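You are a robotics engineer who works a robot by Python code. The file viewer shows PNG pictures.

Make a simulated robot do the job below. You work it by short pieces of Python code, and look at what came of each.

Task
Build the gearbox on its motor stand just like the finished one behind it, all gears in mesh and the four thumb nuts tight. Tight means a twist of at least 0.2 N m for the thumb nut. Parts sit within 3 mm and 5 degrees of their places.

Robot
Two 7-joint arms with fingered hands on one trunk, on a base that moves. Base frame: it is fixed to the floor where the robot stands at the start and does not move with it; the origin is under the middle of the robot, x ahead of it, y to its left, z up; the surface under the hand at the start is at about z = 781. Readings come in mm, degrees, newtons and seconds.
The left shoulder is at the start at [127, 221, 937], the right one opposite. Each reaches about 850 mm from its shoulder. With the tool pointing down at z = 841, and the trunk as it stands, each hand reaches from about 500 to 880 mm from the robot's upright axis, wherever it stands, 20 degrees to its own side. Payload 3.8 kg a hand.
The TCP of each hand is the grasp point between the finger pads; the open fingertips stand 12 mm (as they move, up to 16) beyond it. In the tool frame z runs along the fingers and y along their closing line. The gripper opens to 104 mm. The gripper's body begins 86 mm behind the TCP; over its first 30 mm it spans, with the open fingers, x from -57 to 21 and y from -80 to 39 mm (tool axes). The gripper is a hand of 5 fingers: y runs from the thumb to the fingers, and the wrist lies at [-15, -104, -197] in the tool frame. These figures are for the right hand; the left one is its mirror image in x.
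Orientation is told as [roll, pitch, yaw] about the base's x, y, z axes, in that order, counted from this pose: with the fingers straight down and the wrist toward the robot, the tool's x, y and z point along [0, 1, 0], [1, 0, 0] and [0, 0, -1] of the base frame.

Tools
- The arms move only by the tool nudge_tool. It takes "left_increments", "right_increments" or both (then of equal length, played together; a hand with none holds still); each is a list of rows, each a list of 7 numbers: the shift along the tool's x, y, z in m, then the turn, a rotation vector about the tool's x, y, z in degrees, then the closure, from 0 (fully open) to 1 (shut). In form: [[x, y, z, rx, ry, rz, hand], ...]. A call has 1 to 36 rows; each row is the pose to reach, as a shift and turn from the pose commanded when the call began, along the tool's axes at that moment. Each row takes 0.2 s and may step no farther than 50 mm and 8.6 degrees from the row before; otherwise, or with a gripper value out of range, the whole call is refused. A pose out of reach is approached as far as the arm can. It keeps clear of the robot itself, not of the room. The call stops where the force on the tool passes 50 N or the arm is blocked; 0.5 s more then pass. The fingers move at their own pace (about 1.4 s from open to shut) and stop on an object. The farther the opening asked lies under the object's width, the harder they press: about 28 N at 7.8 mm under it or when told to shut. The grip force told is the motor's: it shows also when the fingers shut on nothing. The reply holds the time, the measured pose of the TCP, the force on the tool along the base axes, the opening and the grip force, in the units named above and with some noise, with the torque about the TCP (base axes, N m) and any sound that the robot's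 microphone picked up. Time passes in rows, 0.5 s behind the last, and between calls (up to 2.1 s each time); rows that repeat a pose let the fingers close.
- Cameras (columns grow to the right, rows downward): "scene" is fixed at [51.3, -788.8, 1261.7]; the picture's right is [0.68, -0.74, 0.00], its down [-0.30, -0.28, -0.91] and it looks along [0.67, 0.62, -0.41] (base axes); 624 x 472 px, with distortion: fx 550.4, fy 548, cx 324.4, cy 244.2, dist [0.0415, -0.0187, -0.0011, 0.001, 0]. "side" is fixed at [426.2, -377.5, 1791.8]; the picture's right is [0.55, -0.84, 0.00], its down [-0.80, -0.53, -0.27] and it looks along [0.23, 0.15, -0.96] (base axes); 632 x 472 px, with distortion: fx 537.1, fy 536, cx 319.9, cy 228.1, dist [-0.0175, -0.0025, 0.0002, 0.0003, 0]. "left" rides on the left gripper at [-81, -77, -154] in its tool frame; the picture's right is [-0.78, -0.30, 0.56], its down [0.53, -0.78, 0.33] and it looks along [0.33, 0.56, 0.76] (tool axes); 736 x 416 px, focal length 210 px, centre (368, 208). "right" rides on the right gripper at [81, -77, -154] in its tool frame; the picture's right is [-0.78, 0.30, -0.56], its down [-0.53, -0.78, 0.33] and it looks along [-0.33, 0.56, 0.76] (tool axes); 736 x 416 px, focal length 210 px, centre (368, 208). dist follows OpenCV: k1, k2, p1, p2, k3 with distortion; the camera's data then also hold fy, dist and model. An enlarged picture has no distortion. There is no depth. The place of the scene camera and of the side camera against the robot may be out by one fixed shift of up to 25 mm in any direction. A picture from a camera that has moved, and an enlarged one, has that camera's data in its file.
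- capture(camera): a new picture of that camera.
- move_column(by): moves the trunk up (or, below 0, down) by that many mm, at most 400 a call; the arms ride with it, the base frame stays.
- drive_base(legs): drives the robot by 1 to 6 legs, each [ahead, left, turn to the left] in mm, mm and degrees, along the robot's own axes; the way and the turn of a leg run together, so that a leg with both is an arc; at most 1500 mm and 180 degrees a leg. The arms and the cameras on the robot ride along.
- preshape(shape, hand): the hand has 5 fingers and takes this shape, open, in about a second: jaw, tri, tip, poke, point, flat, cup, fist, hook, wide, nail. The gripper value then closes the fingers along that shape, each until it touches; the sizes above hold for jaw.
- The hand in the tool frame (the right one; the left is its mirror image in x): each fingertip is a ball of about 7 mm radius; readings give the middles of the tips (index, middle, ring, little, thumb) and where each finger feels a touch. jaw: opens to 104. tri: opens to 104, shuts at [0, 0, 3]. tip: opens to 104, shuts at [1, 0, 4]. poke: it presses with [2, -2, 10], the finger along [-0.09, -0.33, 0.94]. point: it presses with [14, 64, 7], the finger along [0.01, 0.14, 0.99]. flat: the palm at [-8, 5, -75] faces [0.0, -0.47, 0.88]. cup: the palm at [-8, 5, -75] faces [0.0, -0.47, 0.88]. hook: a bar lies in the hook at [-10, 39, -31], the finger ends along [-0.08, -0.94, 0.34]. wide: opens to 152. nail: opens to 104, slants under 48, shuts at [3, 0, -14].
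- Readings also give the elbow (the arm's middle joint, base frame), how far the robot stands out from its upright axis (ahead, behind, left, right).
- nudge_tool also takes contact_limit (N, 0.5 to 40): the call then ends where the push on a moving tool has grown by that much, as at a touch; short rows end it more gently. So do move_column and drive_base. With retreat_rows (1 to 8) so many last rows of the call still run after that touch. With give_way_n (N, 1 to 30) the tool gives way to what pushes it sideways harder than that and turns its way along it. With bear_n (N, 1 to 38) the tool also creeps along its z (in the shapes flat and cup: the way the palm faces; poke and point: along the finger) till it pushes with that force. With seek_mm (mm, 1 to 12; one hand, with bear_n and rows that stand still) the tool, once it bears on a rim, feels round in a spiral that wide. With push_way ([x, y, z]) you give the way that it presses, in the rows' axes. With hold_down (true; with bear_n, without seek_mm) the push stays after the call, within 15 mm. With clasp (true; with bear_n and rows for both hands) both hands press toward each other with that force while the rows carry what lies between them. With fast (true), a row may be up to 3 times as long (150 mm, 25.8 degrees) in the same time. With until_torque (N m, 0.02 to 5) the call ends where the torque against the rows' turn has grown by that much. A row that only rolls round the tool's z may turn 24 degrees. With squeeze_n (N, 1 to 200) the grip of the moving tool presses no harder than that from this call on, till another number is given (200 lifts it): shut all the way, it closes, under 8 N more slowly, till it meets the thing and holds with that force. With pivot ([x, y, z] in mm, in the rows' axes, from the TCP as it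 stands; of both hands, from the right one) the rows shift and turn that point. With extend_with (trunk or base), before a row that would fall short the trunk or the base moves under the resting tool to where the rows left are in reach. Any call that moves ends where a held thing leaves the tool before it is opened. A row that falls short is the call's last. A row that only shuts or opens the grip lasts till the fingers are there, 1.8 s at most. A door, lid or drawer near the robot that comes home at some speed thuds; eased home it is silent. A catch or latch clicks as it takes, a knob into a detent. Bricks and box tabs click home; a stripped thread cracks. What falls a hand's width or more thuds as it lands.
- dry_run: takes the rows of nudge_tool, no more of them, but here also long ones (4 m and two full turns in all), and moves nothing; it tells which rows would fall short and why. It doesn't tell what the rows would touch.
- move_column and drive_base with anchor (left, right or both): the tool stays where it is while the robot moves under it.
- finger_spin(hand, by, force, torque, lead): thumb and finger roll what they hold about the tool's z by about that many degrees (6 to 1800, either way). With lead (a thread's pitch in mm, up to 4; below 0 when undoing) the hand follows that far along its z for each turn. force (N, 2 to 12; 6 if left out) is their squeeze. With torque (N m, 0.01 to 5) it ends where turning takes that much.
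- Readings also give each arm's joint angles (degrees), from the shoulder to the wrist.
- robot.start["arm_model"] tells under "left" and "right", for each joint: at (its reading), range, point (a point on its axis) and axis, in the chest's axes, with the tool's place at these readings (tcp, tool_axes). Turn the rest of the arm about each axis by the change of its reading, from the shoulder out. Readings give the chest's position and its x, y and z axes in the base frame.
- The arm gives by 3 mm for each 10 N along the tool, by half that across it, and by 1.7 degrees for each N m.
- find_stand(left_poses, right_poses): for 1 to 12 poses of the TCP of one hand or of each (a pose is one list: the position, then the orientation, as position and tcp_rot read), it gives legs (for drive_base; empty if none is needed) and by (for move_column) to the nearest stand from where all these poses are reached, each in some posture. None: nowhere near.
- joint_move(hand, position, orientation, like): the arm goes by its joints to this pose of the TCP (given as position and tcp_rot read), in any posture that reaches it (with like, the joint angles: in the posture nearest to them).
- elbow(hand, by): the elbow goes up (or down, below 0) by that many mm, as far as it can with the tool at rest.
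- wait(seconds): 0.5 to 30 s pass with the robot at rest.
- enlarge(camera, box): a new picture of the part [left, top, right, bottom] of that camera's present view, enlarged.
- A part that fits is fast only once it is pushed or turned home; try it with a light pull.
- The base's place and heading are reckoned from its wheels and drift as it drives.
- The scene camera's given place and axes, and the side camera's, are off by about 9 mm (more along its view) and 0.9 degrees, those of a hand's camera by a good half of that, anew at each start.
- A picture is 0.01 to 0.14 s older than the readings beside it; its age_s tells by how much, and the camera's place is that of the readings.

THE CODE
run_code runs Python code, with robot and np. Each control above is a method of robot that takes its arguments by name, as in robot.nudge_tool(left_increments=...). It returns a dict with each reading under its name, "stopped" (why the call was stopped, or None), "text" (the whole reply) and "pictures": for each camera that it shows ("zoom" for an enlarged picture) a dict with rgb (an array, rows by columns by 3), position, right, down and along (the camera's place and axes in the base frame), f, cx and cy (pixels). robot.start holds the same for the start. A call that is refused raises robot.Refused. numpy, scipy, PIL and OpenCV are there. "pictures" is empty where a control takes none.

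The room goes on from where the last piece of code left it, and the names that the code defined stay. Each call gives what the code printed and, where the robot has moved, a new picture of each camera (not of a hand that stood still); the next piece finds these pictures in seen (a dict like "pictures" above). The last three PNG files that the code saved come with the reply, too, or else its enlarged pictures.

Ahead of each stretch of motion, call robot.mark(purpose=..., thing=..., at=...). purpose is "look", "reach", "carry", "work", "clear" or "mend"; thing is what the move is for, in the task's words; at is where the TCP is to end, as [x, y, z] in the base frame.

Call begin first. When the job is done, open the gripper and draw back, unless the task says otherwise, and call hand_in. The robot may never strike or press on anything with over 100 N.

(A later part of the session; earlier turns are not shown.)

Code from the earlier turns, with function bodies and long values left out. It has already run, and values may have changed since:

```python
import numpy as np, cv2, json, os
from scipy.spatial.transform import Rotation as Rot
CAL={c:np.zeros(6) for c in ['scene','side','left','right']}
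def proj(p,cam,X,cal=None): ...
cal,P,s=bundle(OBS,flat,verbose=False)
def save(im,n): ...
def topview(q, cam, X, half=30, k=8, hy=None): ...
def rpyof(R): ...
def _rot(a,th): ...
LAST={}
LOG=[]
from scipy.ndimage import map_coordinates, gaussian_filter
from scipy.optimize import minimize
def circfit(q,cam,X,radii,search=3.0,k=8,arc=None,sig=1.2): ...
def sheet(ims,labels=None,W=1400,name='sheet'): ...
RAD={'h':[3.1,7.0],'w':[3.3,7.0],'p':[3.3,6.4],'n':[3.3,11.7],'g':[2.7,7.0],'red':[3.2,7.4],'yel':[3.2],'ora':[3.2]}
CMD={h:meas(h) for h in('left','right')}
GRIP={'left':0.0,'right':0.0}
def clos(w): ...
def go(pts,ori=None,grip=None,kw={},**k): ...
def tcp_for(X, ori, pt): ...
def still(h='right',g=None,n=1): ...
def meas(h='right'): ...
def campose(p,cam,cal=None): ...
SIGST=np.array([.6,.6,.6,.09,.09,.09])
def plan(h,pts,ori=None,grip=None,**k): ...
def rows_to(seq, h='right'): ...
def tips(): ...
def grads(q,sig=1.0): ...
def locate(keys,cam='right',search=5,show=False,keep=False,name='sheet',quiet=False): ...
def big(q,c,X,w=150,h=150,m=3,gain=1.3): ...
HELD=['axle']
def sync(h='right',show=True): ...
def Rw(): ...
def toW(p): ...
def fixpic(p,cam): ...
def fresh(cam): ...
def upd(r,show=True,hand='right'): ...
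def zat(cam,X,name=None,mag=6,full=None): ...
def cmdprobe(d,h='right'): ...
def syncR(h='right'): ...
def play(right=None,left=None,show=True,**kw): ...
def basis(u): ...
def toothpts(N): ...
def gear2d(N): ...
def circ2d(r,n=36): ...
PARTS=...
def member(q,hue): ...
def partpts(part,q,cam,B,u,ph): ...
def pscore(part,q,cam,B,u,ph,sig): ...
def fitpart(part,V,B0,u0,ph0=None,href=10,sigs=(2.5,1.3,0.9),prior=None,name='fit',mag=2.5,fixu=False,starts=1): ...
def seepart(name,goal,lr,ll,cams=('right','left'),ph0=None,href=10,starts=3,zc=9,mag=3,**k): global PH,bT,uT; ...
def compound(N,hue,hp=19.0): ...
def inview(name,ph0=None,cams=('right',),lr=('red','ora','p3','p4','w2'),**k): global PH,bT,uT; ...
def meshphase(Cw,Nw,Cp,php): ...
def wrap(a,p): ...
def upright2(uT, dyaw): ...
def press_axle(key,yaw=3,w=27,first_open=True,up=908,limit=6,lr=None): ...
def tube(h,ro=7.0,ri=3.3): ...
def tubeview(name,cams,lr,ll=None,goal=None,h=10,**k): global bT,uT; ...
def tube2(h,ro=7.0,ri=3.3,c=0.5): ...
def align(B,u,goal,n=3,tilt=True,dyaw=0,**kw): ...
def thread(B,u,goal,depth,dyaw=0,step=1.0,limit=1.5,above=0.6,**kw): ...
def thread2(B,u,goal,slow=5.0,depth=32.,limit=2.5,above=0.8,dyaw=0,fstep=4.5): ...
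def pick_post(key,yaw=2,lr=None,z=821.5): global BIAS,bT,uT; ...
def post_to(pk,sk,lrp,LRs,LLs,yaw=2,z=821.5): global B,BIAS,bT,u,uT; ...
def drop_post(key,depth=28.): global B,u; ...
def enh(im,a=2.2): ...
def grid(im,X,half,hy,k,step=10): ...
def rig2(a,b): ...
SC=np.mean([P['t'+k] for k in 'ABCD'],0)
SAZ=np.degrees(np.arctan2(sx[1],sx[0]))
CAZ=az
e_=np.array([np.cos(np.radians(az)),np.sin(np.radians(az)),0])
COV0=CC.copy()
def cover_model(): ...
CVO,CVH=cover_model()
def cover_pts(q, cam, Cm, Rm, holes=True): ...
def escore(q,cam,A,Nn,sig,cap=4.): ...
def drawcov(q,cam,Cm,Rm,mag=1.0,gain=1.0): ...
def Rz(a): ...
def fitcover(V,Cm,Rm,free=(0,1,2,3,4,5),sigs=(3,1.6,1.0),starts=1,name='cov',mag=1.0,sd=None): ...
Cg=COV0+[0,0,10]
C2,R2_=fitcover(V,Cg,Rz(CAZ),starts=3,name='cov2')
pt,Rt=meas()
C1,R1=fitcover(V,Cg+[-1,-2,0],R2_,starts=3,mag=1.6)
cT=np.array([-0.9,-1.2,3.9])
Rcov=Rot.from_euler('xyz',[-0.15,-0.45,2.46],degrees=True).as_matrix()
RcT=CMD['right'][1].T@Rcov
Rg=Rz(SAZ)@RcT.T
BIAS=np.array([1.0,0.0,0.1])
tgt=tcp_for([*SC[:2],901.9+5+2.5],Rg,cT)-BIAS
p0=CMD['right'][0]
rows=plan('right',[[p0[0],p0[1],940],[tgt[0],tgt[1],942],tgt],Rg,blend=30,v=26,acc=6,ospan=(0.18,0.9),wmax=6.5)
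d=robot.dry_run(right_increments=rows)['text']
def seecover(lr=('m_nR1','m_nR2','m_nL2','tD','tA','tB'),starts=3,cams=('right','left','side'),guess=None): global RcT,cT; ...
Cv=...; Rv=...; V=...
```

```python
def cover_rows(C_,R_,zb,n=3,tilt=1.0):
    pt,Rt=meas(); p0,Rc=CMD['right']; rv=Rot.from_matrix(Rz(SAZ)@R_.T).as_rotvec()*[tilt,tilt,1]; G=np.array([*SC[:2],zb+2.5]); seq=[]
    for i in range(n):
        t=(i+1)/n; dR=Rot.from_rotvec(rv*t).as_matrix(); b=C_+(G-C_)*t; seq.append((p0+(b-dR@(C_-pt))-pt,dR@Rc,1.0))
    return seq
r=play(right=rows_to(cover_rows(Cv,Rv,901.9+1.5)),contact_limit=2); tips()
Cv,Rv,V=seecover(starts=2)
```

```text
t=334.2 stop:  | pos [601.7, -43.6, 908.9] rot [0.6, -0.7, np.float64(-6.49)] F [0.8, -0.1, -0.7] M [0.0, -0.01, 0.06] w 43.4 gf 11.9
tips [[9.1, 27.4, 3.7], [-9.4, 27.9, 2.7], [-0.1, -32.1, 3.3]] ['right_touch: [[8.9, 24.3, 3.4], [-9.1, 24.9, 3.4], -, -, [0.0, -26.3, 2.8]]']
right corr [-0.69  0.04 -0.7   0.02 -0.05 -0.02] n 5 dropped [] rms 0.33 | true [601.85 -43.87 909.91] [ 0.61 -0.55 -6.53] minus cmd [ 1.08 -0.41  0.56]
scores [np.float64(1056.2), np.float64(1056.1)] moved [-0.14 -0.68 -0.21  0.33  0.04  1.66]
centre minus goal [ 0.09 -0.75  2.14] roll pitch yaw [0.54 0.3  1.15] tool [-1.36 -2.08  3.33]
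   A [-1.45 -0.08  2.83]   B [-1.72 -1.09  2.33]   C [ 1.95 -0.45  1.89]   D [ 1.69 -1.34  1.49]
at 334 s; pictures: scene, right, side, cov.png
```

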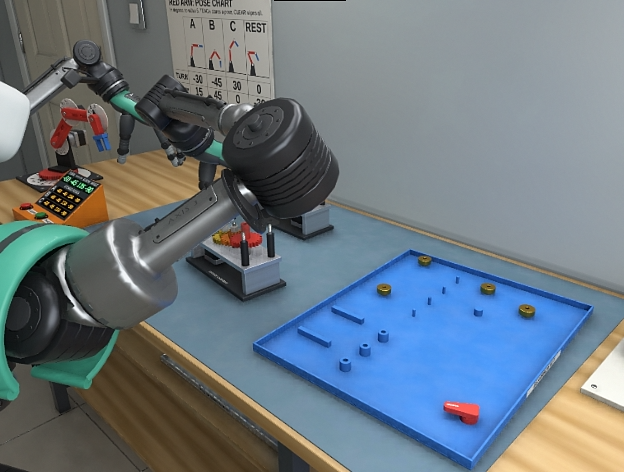

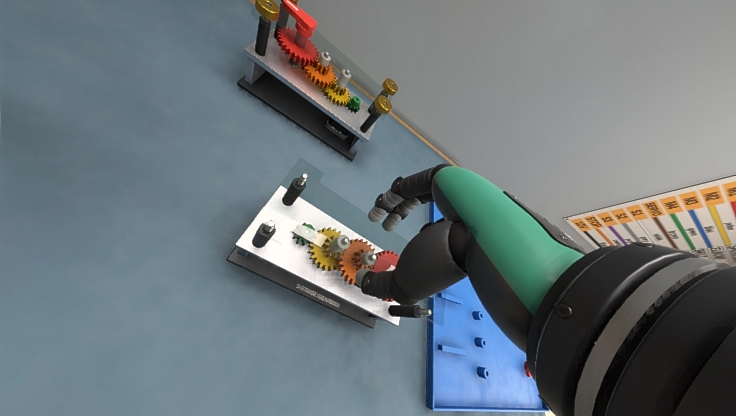

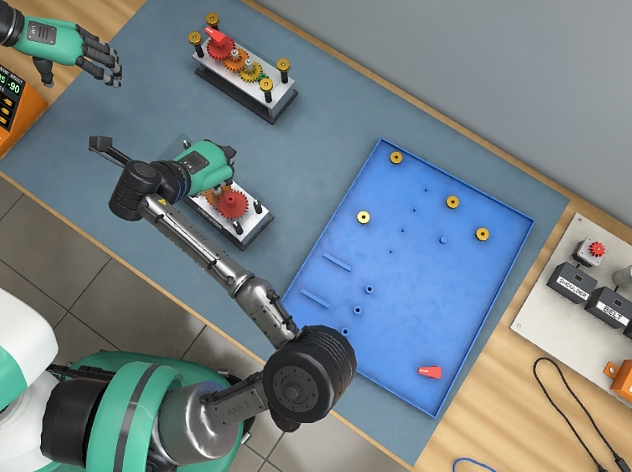

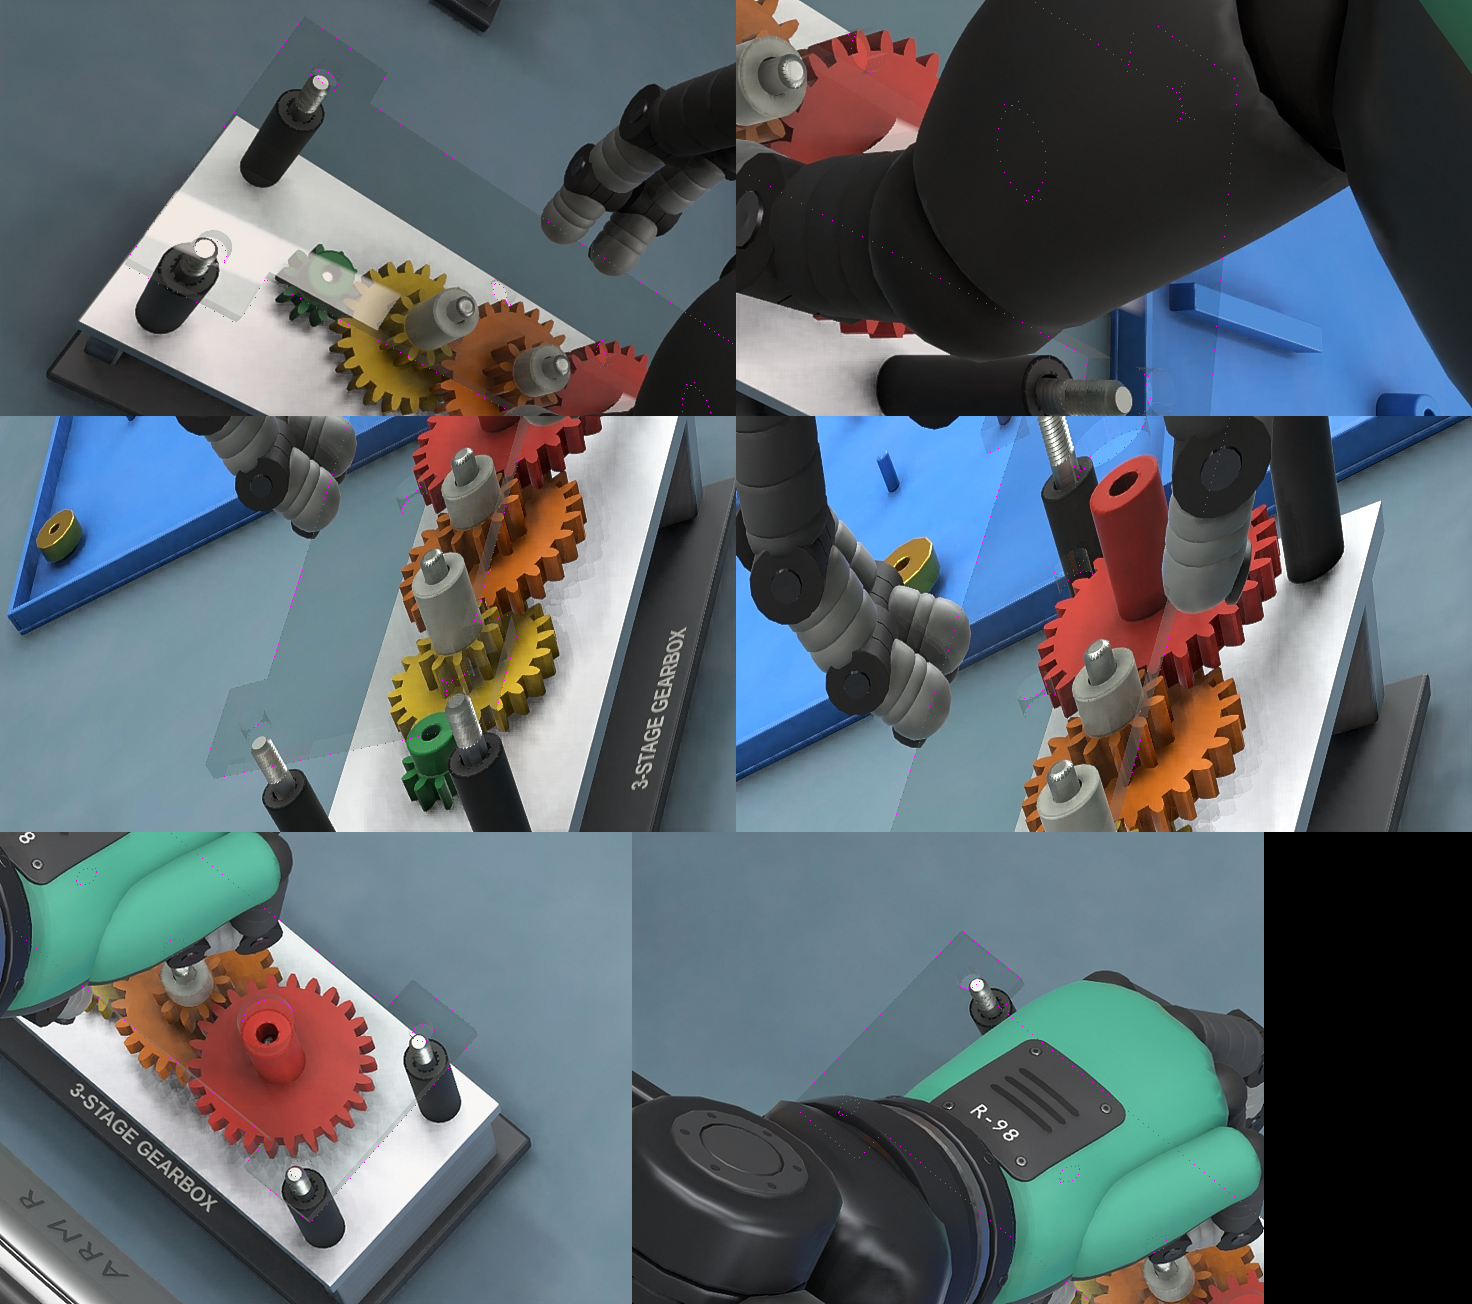

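```python
seq=cover_rows(Cv,Rv,901.9+1.2,n=2,tilt=.7); pe,Re,_=seq[-1]
seq+=[(pe-[0,0,z],Re,1.0) for z in (0.8,1.6,2.4,3.2,3.9)]
r=play(right=rows_to(seq),contact_limit=2.5); tips()
Cv,Rv,V=seecover(starts=2)
```

```text
t=336.0 stop:  | pos [600.8, -42.4, 905.1] rot [0.2, -0.2, np.float64(-7.79)] F [-0.3, -0.1, -1.1] M [0.03, 0.01, 0.0] w 43.4 gf 11.9
tips [[9.1, 27.4, 3.7], [-9.4, 27.9, 2.7], [-0.9, -31.9, 2.5]] ['right_touch: [[9.8, 23.6, 3.9], [-9.2, 24.4, 2.7], -, -, [-0.7, -26.1, 3.1]]']
right corr [-0.32  0.46 -0.39  0.03 -0.01 -0.01] n 5 dropped [] rms 0.28 | true [601.24 -42.87 904.22] [ 0.25 -0.27 -7.83] minus cmd [ 0.52 -0.12 -0.26]
scores [np.float64(1075.4), np.float64(1074.3)] moved [ 0.07  0.11  0.24  0.05 -0.14 -0.07]
centre minus goal [-0.49  0.4  -3.28] roll pitch yaw [ 0.33 -0.15 -0.2 ] tool [-1.23 -2.02  3.09]
   A [-0.12  0.2  -3.36]   B [-0.25  0.41 -3.66]   C [-0.72  0.31 -2.97]   D [-0.83  0.64 -3.17]
at 336 s; pictures: scene, right, side, cov.png
```

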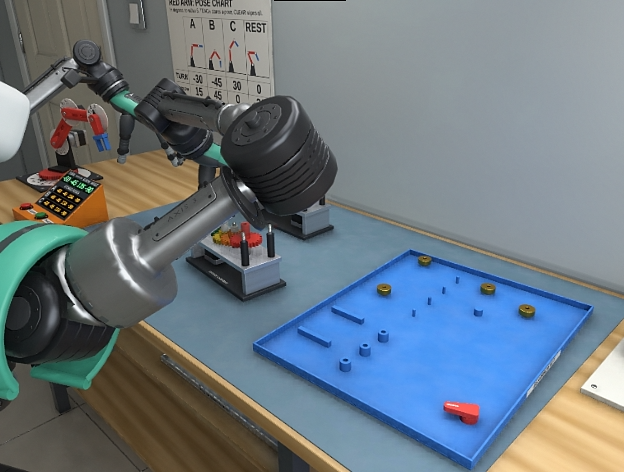

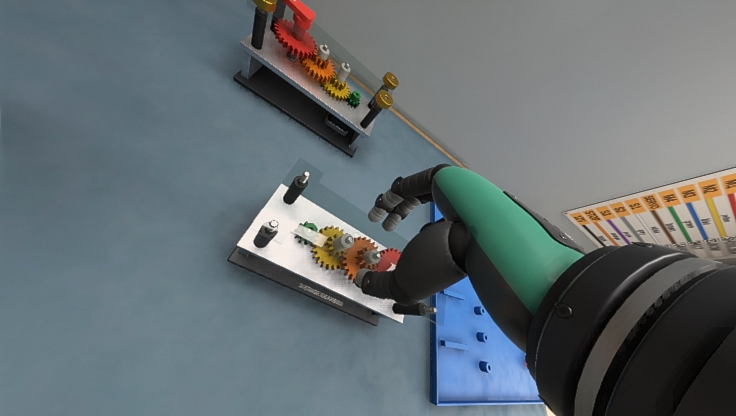

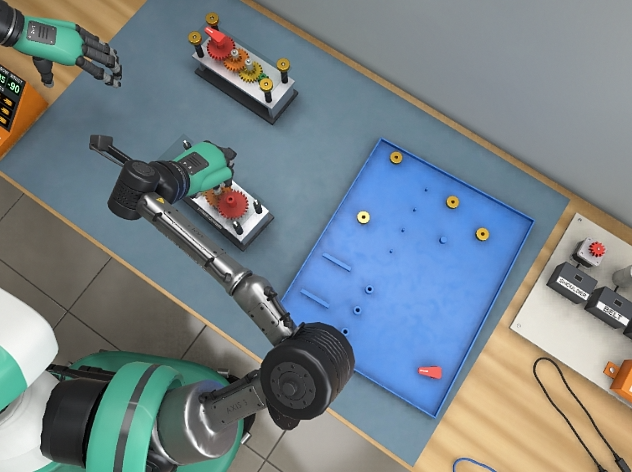

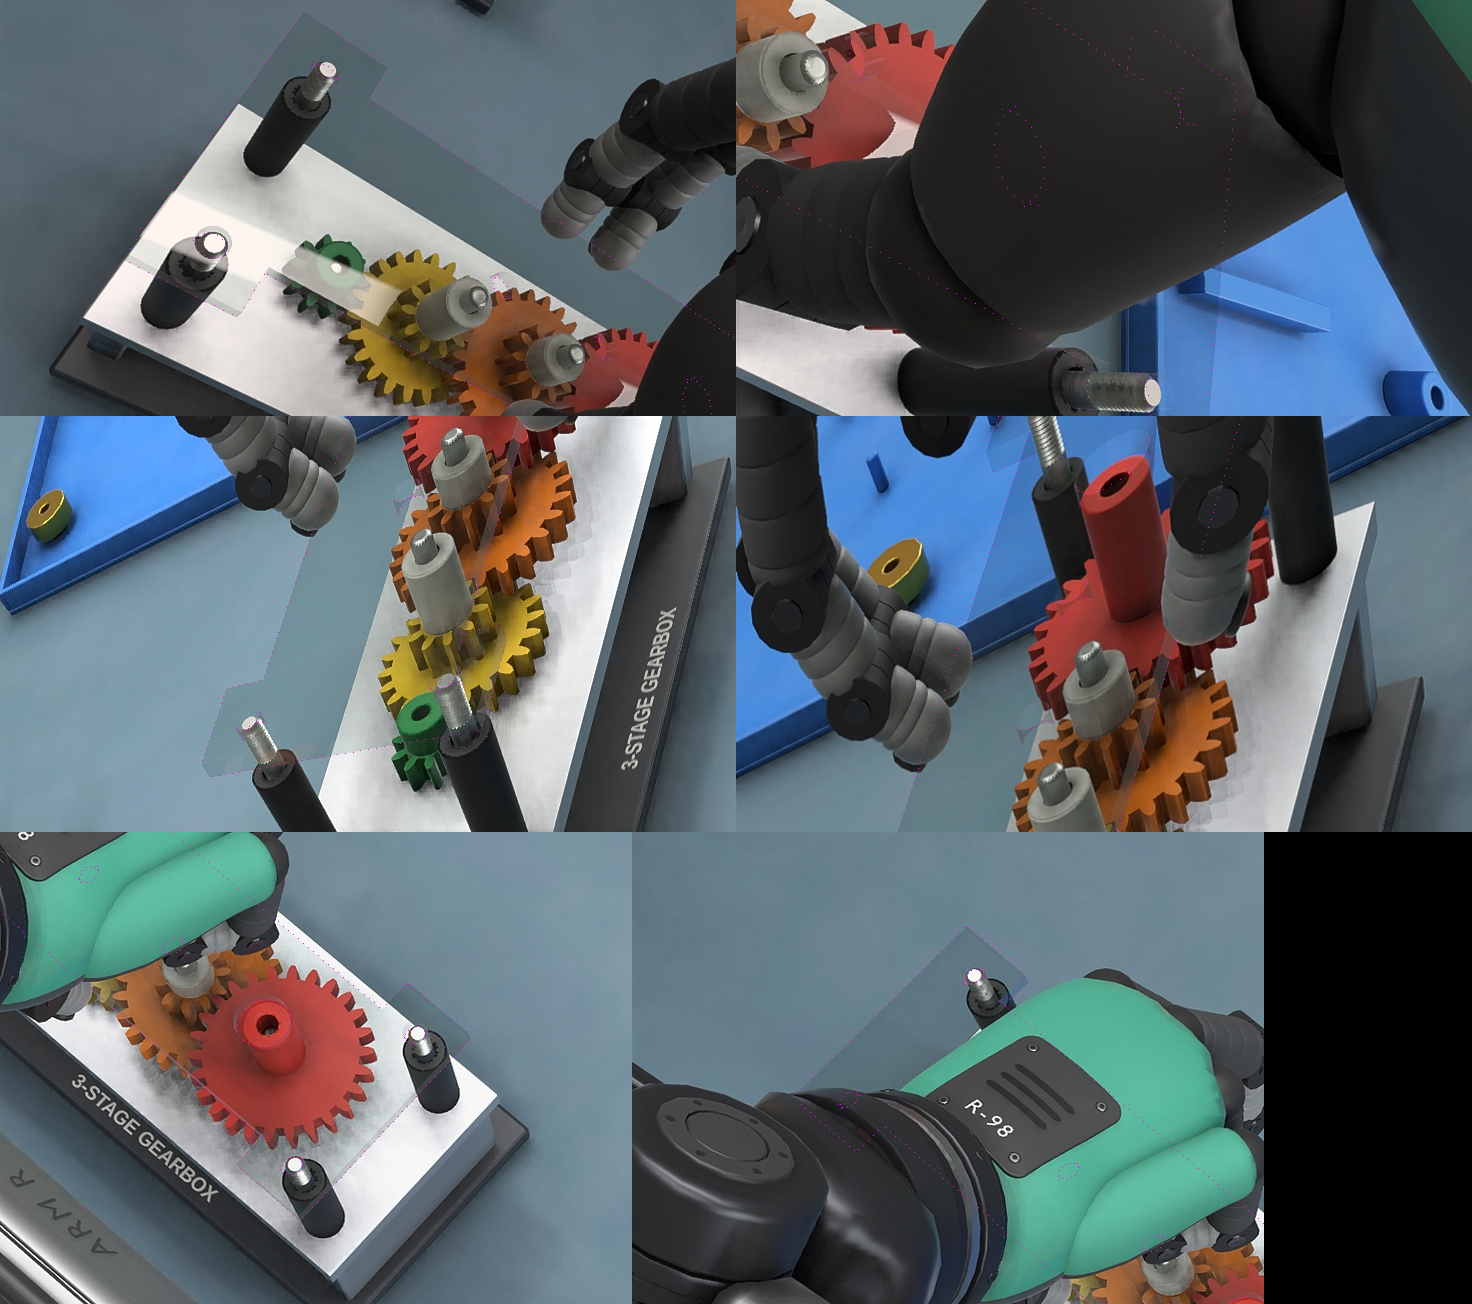

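```python
seq=cover_rows(Cv,Rv,898.2,n=1,tilt=.7); pe,Re,_=seq[-1]
seq+=[(pe-[0,0,z],Re,1.0) for z in np.linspace(1.2,7.2,6)]
r=play(right=rows_to(seq),contact_limit=2.0); tips()
Cv,Rv,V=seecover(starts=1)
if not r['stopped'] and Cv[2]<895 and np.hypot(*(Cv-SC)[:2])<0.8:
    robot.mark(purpose='clear',thing='clear cover',at=CMD['right'][0].tolist())
    r=play(right=still(g=clos(58))); tips()
    Cv,Rv,V=seecover(starts=2,guess=(np.array([*SC[:2],887.4]),Rz(SAZ))); print('mid height',Cv[2])
```

```text
t=337.7 stop:  | pos [601.1, -43.1, 896.4] rot [0.2, -0.2, np.float64(-7.79)] F [0.1, -0.7, -0.8] M [0.01, -0.02, 0.0] w 43.4 gf 12.1
tips [[9.1, 27.4, 3.7], [-9.4, 27.9, 2.7], [-0.3, -32.7, 3.2]] ['right_touch: [[8.8, 24.6, 3.6], [-9.0, 24.6, 3.4], -, -, [0.4, -25.5, 3.0]]']
right corr [ 1.05  0.58  1.14 -0.02 -0.11 -0.  ] n 5 dropped [] rms 0.29 | true [602.18 -43.17 897.16] [ 0.21 -0.3  -7.82] minus cmd [ 0.95 -0.03  0.3 ]
scores [np.float64(1060.9)] moved [-0.17  0.2   0.18 -0.02  0.9  -0.41]
centre minus goal [  0.27   0.29 -10.17] roll pitch yaw [ 0.32  0.41 -0.47] tool [-1.06 -2.22  2.91]
   A [ 1.02 -0.06 -9.42]   B [ 0.93  0.39 -9.71]   C [ -0.36   0.16 -10.7 ]   D [ -0.44   0.73 -10.89]
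t=339.3 stop:  | pos [601.2, -43.2, 896.7] rot [0.2, -0.2, np.float64(-7.79)] F [0.5, 0.0, -0.5] M [0.0, -0.02, 0.0] w 58.4 gf 0.1
tips [[9.1, 35.6, 4.4], [-8.3, 36.1, 3.4], [0.4, -37.8, 2.8]] ['right_mean force: [0.15, -0.02, -0.2]']
right corr [ 1.02  0.46  0.82  0.   -0.1   0.01] n 5 dropped [] rms 0.31 | true [602.22 -43.33 897.09] [ 0.24 -0.3  -7.85] minus cmd [ 0.99 -0.19  0.23]
scores [np.float64(1114.8), np.float64(1113.8)] moved [ 0.62  0.32  0.14  0.01 -0.04  0.04]
centre minus goal [  0.62   0.32 -16.86] roll pitch yaw [ 0.01 -0.03  0.02] tool [-0.86 -1.97  9.54]
   A [  0.66   0.27 -16.9 ]   B [  0.51   0.28 -16.92]   C [  0.73   0.3  -16.88]   D [  0.6    0.42 -16.79]
mid height 887.5360558924308
at 339 s; pictures: scene, right, side, cov.png
```

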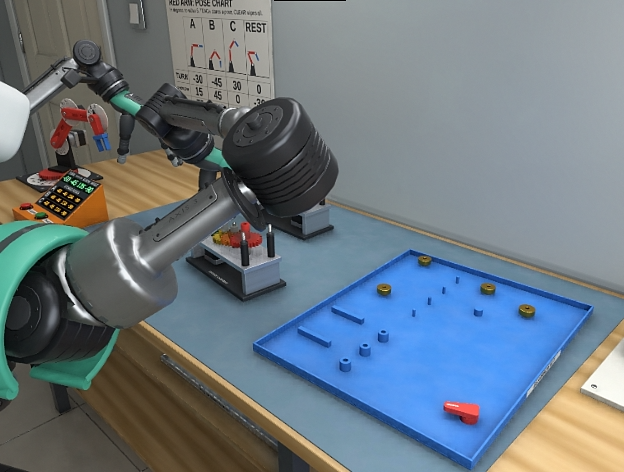

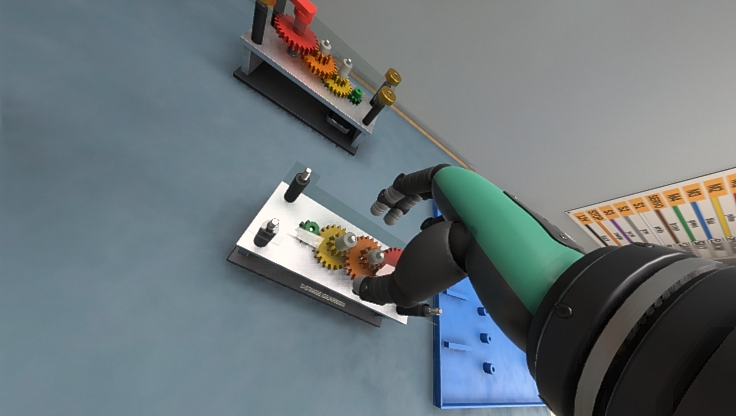

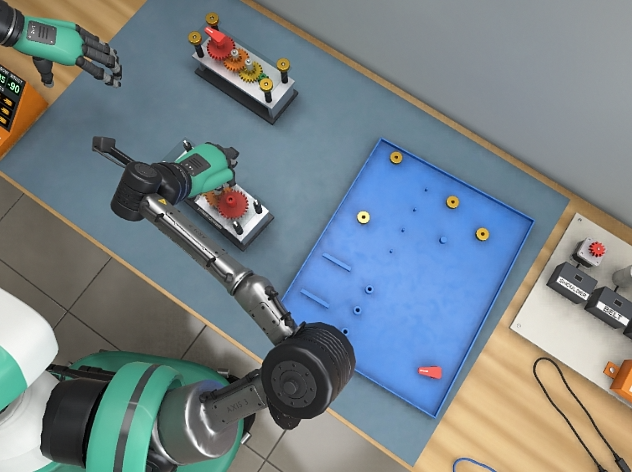

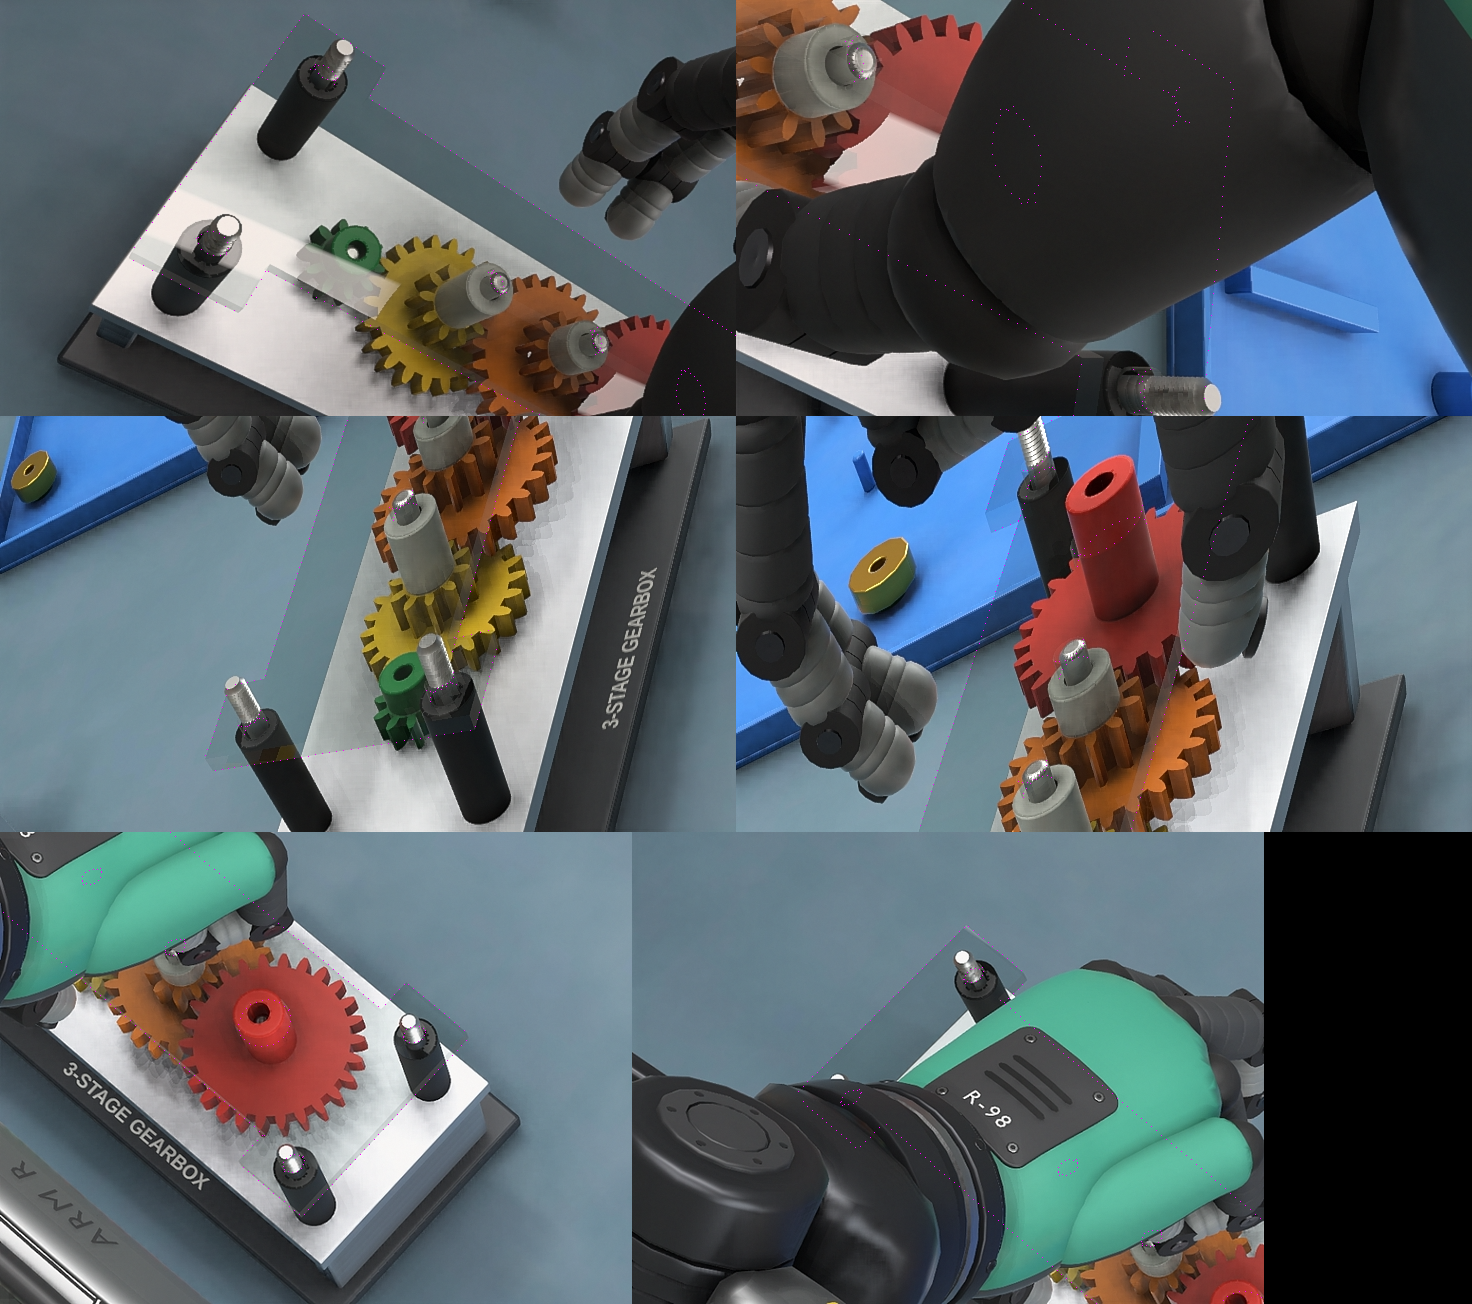

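```python
fresh('scene'); fresh('side'); fresh('left')
ims=[big(zat('scene',P['n4']),'scene',P['n4']-[0,0,6],80,70,3,1.3), big(zat('scene',P['m_nR1']),'scene',P['m_nR1']-[0,0,10],70,70,3,1.3)]
def sideview(q,cam,X,hw=8,z0=-16,z1=3,k=20):
    C=campose(q,cam)[0]; d=X-C; s=np.cross(d,[0,0,1.]); s/=np.linalg.norm(s)
    a=(np.arange(int(2*hw*k))+.5)/k-hw; b=z1-(np.arange(int((z1-z0)*k))+.5)/k; A,B_=np.meshgrid(a,b)
    uv=proj(q,cam,(X+A[...,None]*s+B_[...,None]*np.array([0,0,1.])).reshape(-1,3)).reshape(A.shape+(2,)).astype(np.float32)
    return cv2.remap(q['rgb'],uv[...,0],uv[...,1],cv2.INTER_CUBIC)
for c,k in(('scene','tC'),('scene','tD'),('left','tA')):
    im=sideview(zat(c,P[k]),c,P[k]); ims.append(im); g=im[100:280,140:180].mean((1,2)); g=g-gaussian_filter(g,15); F=np.abs(np.fft.rfft(g*np.hanning(len(g)),4096)); f=np.fft.rfftfreq(4096,1/20); i=np.argmax(F*(f>.3)); print(c,k,'pitch',1/f[i])
ims.append(grid(topview(zat('side',P['n1']),'side',[*P['n1'][:2],797.3],50,4),[*P['n1'][:2],797.3],50,50,4))
sheet(ims,name='t1')
```

```text
scene origin 230 185 mag 3
scene origin 240 194 mag 3
scene tC pitch 0.9990243902439024
scene tD pitch 1.003921568627451
left tA pitch 1.8123893805309734
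at 339 s; pictures: t1.png
```

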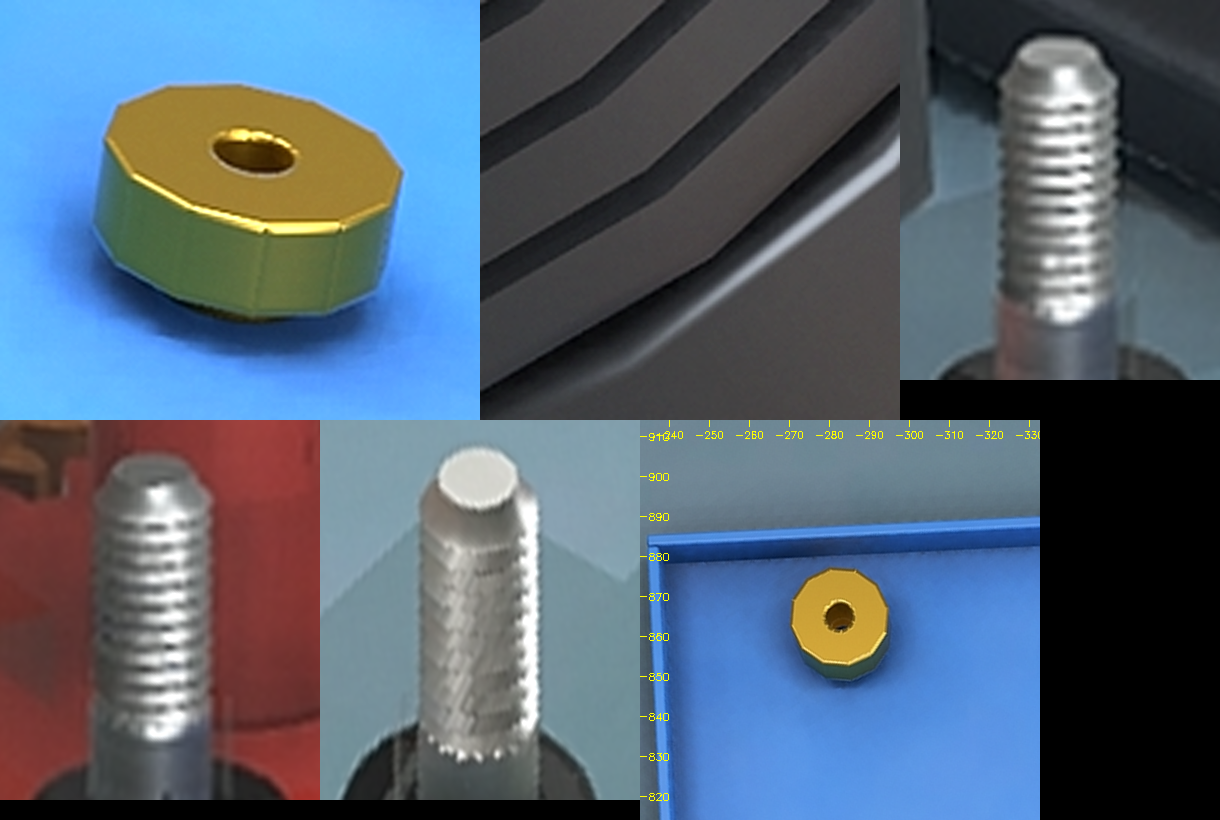

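```python
def poly2d(R,N=12,m=5):
    O=[]
    for k in range(N):
        a=2*np.pi*k/N; n=np.array([np.cos(a),np.sin(a)]); t=np.array([-n[1],n[0]]); ap=R*np.cos(np.pi/N); hw=R*np.sin(np.pi/N)
        for s in np.linspace(-.8,.8,m): O.append([*(n*ap+t*hw*s),*n])
    return np.array(O)   # phase 0: a flat faces +x
def nutm(R=12.0,hb=5.0,h=13.2,c=0.3): return dict(hue=None,layers=[(circ2d(3.4,24),h,'top',None),(poly2d(R-c),h,'top',0),(poly2d(R),hb,'near',0)],N=[12])
V=[(zat(c,P['n4']-[0,0,5]),c) for c in('scene','side')]; best=[]
PARTS['nut']=nutm(); Bn,un_,phn=fitpart(PARTS['nut'],V,[*P['n4'][:2],785.8],[0,0,1.],None,fixu=True,starts=2,mag=3); print(Bn,phn)
for R in(11.8,12.0,12.2,12.4):
    for hb in (4.2,4.6,5.0,5.4,5.8): best.append((sum(pscore(nutm(R,hb),q,c,Bn,un_,phn,0.9) for q,c in V),R,hb))
print(sorted(best)[-4:]); _,R,hb=max(best); PARTS['nut']=nutm(R,hb); NPH={}
for k in('n1','n2','n3','n4'):
    V=[(zat(c,P[k]-[0,0,5]),c) for c in('scene','side')]
    Bn,un_,phn=fitpart(PARTS['nut'],V,[*P[k][:2],785.8],[0,0,1.],None,fixu=True,starts=2,mag=3); NPH[k]=phn[0]; print(k,Bn,phn)
```

```text
scores [np.float64(645.6), np.float64(645.5)]
[ 819.79 -501.4   785.66] [np.float64(11.136677751153911)]
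[(np.float64(667.3640002484556), 12.2, 4.6), (np.float64(667.415620566846), 12.2, 4.2), (np.float64(670.0344157059005), 12.4, 5.0), (np.float64(672.7684777084269), 12.4, 4.6)]
scores [np.float64(677.3), np.float64(677.2)]
n1 [ 864.11 -282.61  785.48] [np.float64(20.421554528895435)]
scores [np.float64(677.6), np.float64(677.5)]
n2 [ 723.45 -293.84  785.51] [np.float64(26.88702376742584)]
scores [np.float64(680.2), np.float64(680.1)]
n3 [ 845.16 -421.89  785.24] [np.float64(15.486232926985231)]
scores [np.float64(673.2), np.float64(673.1)]
n4 [ 820.32 -501.25  785.38] [np.float64(20.88878022197616)]
at 339 s; pictures: fit.png
```

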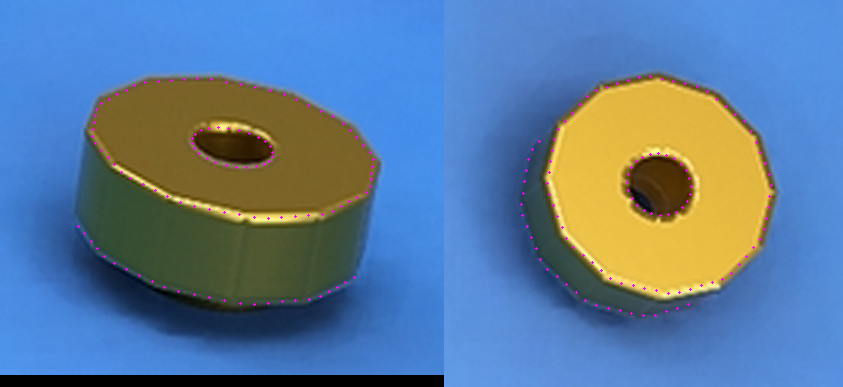

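```python
PARTS['nut']=dict(hue=None,layers=[(circ2d(3.4,24),13.0,'top',None),(poly2d(12.05),13.0,'top',0),(poly2d(12.4),4.7,'near',0)],N=[12])
BIAS=np.array([1.0,-0.3,0.2]); PN=np.array([1.0,0,4.0])
tgt=tcp_for([*P['n2'][:2],795.2],1.0,PN)-BIAS; p0=CMD['right'][0]
robot.mark(purpose='reach',thing='thumb nut',at=tgt.tolist()); HELD[0]='thumb nut'
r=go([[p0[0],p0[1],940],[tgt[0]-30,tgt[1]+60,930],[tgt[0],tgt[1],860]],1.0,clos(90),blend=34,v=46,acc=11,ospan=(.1,.8),gspan=(.3,1))
r=upd(robot.preshape(shape='tip',hand='right')); LOG.append(r['text']); GRIP['right']=0.0; sync(); print(LAST['right_fingertips'])
r=go([tgt+[0,0,3]],None,clos(34),v=14,acc=6,gspan=(0,.7)); tips(); print(LAST['right_fingertips'])
locate(['n2','n1','n3','m_nR1','m_nR2'],show=True); pt,Rt=meas(); print('in tool',Rt.T@(P['n2']-pt))
save(zat('right',P['n2'],mag=5)['rgb'],'t1')
```

```text
t=342.1 stop:  | pos [722.9, -293.8, 861.3] rot [0.0, 0.0, np.float64(0.81)] F [-0.8, -0.2, 0.6] M [0.0, 0.03, 0.01] w 90.3 gf 0.1
t=343.0 stop:  | pos [722.8, -293.5, 861.3] rot [-0.1, 0.0, np.float64(0.81)] F [0.6, -0.2, -0.9] M [-0.01, 0.02, 0.0] w 92.6 gf 0.0
   sync [ 722.33 -294.48  860.05] moved [-0.08  0.19  0.05]
[[-0.3, 58.5, 2.0], [-9.4, -2.7, -45.9], [-24.1, -7.1, -55.6], [-36.2, -9.2, -61.5], [0.1, -59.3, 1.9]]
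t=345.2 stop:  | pos [723.3, -295.2, 799.9] rot [-0.1, 0.0, np.float64(0.81)] F [0.4, 1.4, -0.6] M [-0.01, 0.0, -0.02] w 29.3 gf 0.1
tips [[0.3, 17.6, 2.8], [-9.3, -4.3, -49.3], [0.3, -21.0, 2.5]] ['right_touch: [[0.6, 11.5, 3.1], -, -, -, [1.4, -13.3, 2.8]]']
[[0.3, 17.6, 2.8], [-9.3, -4.3, -49.3], [-24.8, -7.0, -57.8], [-35.8, -7.8, -62.9], [0.3, -21.0, 2.5]]
right corr [ 2.1   1.07 -0.71 -0.47 -0.03 -0.03] n 3 dropped [] rms 2.89 | true [ 725.41 -294.98  801.24] [-0.42  0.03  0.79] minus cmd [ 3.   -0.31 -0.76]
in tool [ 1.06 -2.    2.21]
at 345 s; pictures: scene, right, side, sheet.png, t1.png
```

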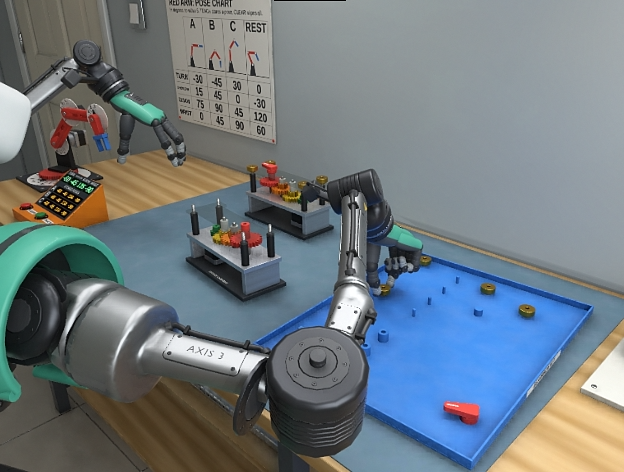

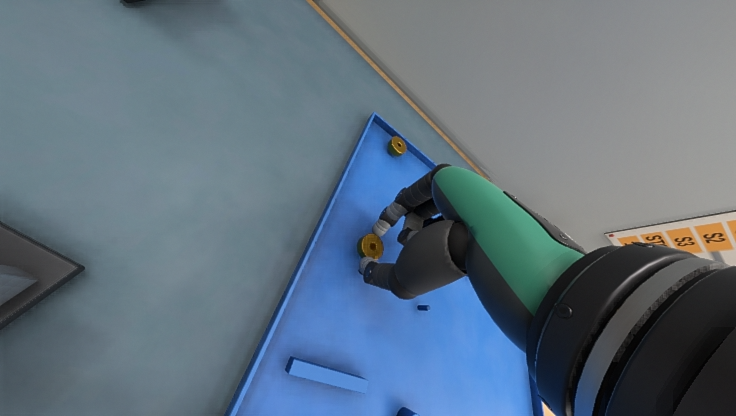

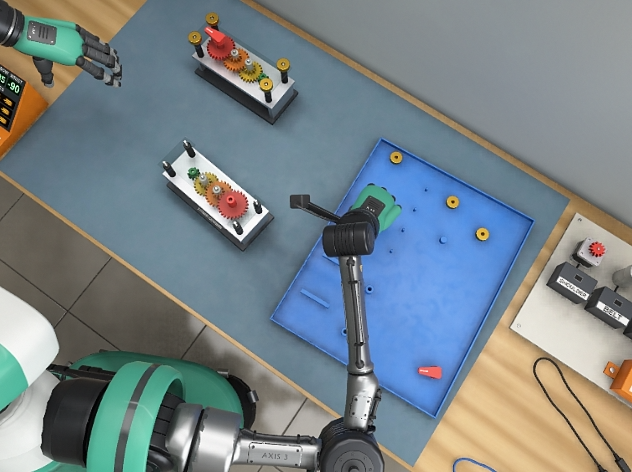

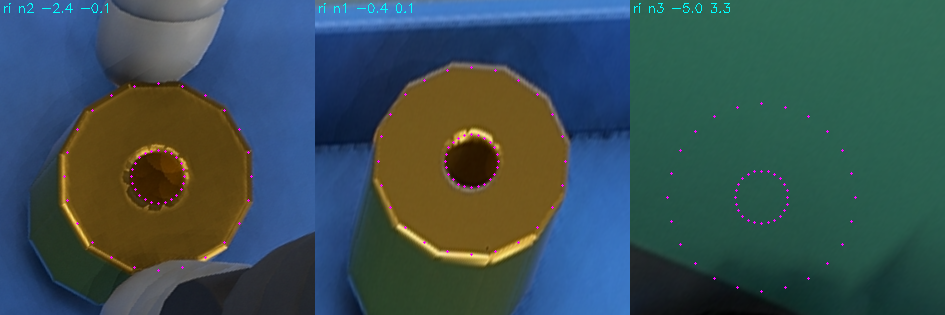

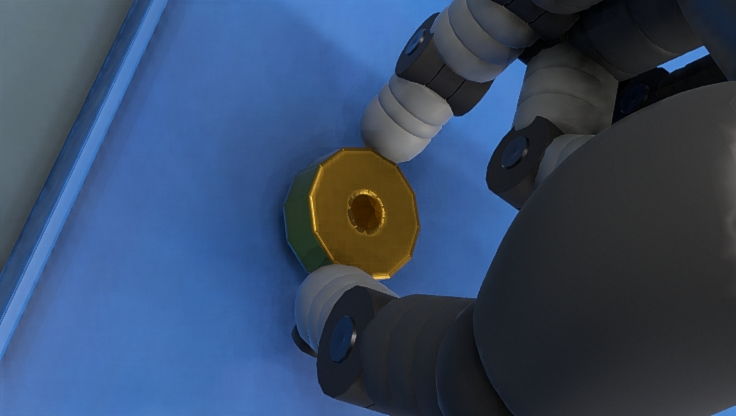

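```python
locate(['n1'],quiet=True); pt,Rt=meas(); print(pt,pt-CMD['right'][0])
q=zat('right',P['n2']); Y,s,vis=circfit(q,'right',P['n2'],[3.3,11.8],4); print(Y-P['n2'],Rt.T@(Y-pt)); P['n2']=Y
p0=CMD['right'][0]; e=Rt.T@(Y-pt); d=Rt@np.array([e[0]-0.4,e[1]+1.2,0])+[0,0,-(pt[2]-798.0)]; print(d)
r=play(right=rows_to([(p0,None,0.61),(p0+d*.5,None,0.61),(p0+d,None,0.61)]),contact_limit=3); tips()
locate(['n1'],quiet=True); pt,Rt=meas(); print(pt,pt-CMD['right'][0])
q=zat('right',P['n2']); Y,s,vis=circfit(q,'right',P['n2'],[3.3,11.8],4); print(Y-P['n2'],Rt.T@(Y-pt))
fresh('scene'); sheet([big(q,'right',Y,200,200,1.5,1.2),big(zat('scene',Y),'scene',Y,100,100,3,1.2)],name='t1')
```

```text
[ 723.23 -294.72  801.5 ] [ 0.82 -0.05 -0.5 ]
[-2.23 -0.22  0.  ] [ 0.56 -2.06  2.48]
[-0.86  0.15 -3.5 ]
t=346.5 stop:  | pos [721.3, -294.8, 797.8] rot [-0.1, 0.0, np.float64(0.81)] F [-0.5, -0.1, 0.6] M [-0.04, -0.01, 0.02] w 39.5 gf 0.1
tips [[0.7, 27.5, 3.8], [-9.3, -3.9, -47.0], [-0.9, -28.0, 3.2]] []
[ 722.27 -295.81  797.69] [ 0.72 -1.28 -0.81]
[0.62 0.02 0.  ] [ 1.65 -0.47 -1.33]
right origin 167 6 mag 1.5
scene origin 210 133 mag 3
at 346 s; pictures: scene, right, side, t1.png
```

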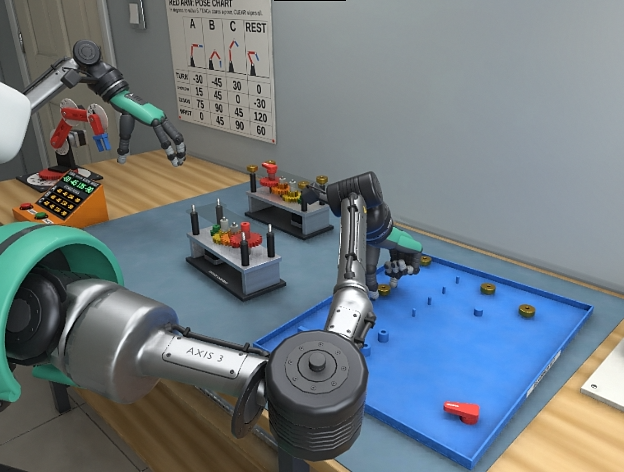

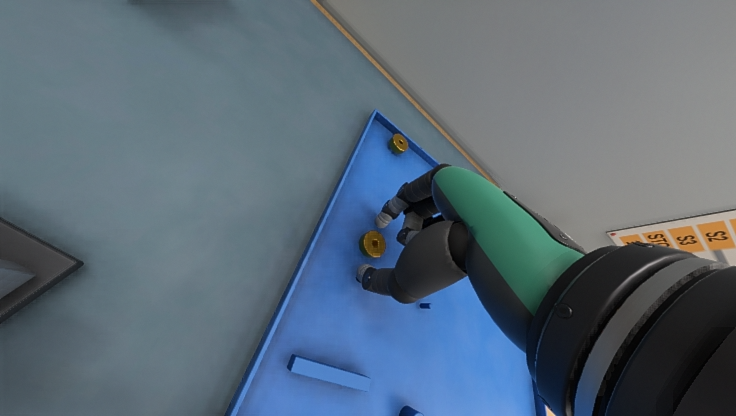

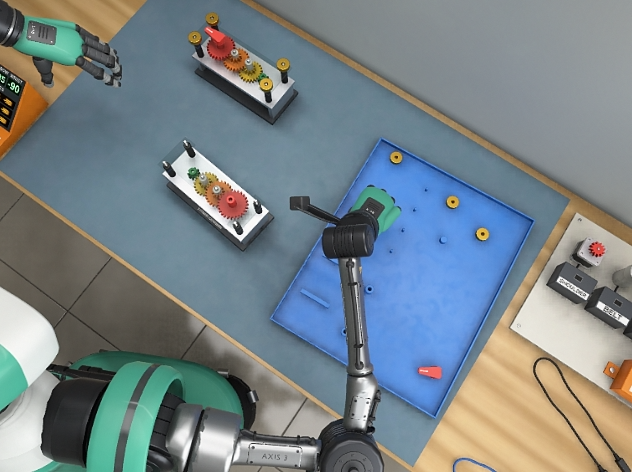

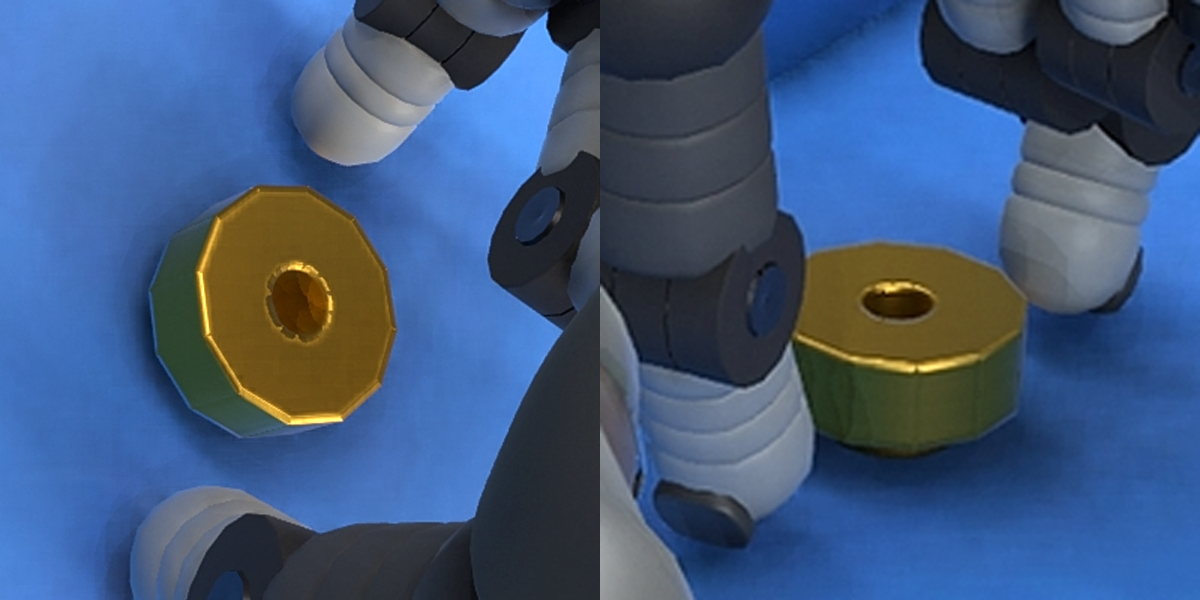

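```python
p0=CMD['right'][0]; d=np.array([-0.2,1.2,0.3])
r=play(right=rows_to([(p0+d,None,0.61),(p0+d,None,1.0)]),squeeze_n=6); tips()
robot.mark(purpose='carry',thing='thumb nut',at=[584.7,43.4,915])
r=go([CMD['right'][0]+[0,0,15]],v=9,acc=5); tips()
bT=np.array([0.4,-0.8,12.2]); uT=np.array([0,0,-1.])
B,u=inview('nut',None,cams=('right','scene'),lr=('n1',),starts=3)
```

```text
t=347.9 stop:  | pos [722.2, -293.9, 798.3] rot [-0.1, 0.0, np.float64(0.81)] F [0.1, 0.8, -0.7] M [-0.02, -0.02, 0.02] w 22.8 gf 6.1
tips [[0.5, 15.5, 3.7], [-9.3, -4.1, -48.7], [-0.3, -18.3, 3.1]] ['right_touch: [[-0.9, 11.7, 3.2], -, -, -, [0.1, -13.4, 3.3]]']
t=349.1 stop:  | pos [722.1, -293.5, 812.8] rot [0.0, 0.0, np.float64(0.81)] F [0.1, -0.4, -0.1] M [-0.02, 0.0, -0.01] w 19.9 gf 3.1
tips [[0.2, 17.2, 3.5], [-8.4, -3.5, -54.5], [-0.3, -18.3, 3.1]] ['right_touch: [[-0.8, 11.9, 3.8], -, -, -, [0.1, -13.2, 3.5]]']
scores [np.float64(599.2), np.float64(598.7), np.float64(596.1)]
B [ 721.92 -293.75  800.95] u [-0.05 -3.81 99.93] phase [4.6] tool [-0.11 -1.03 12.18] [ -3.69  -0.07 -99.93]
at 349 s; pictures: scene, right, side, fit.png
```

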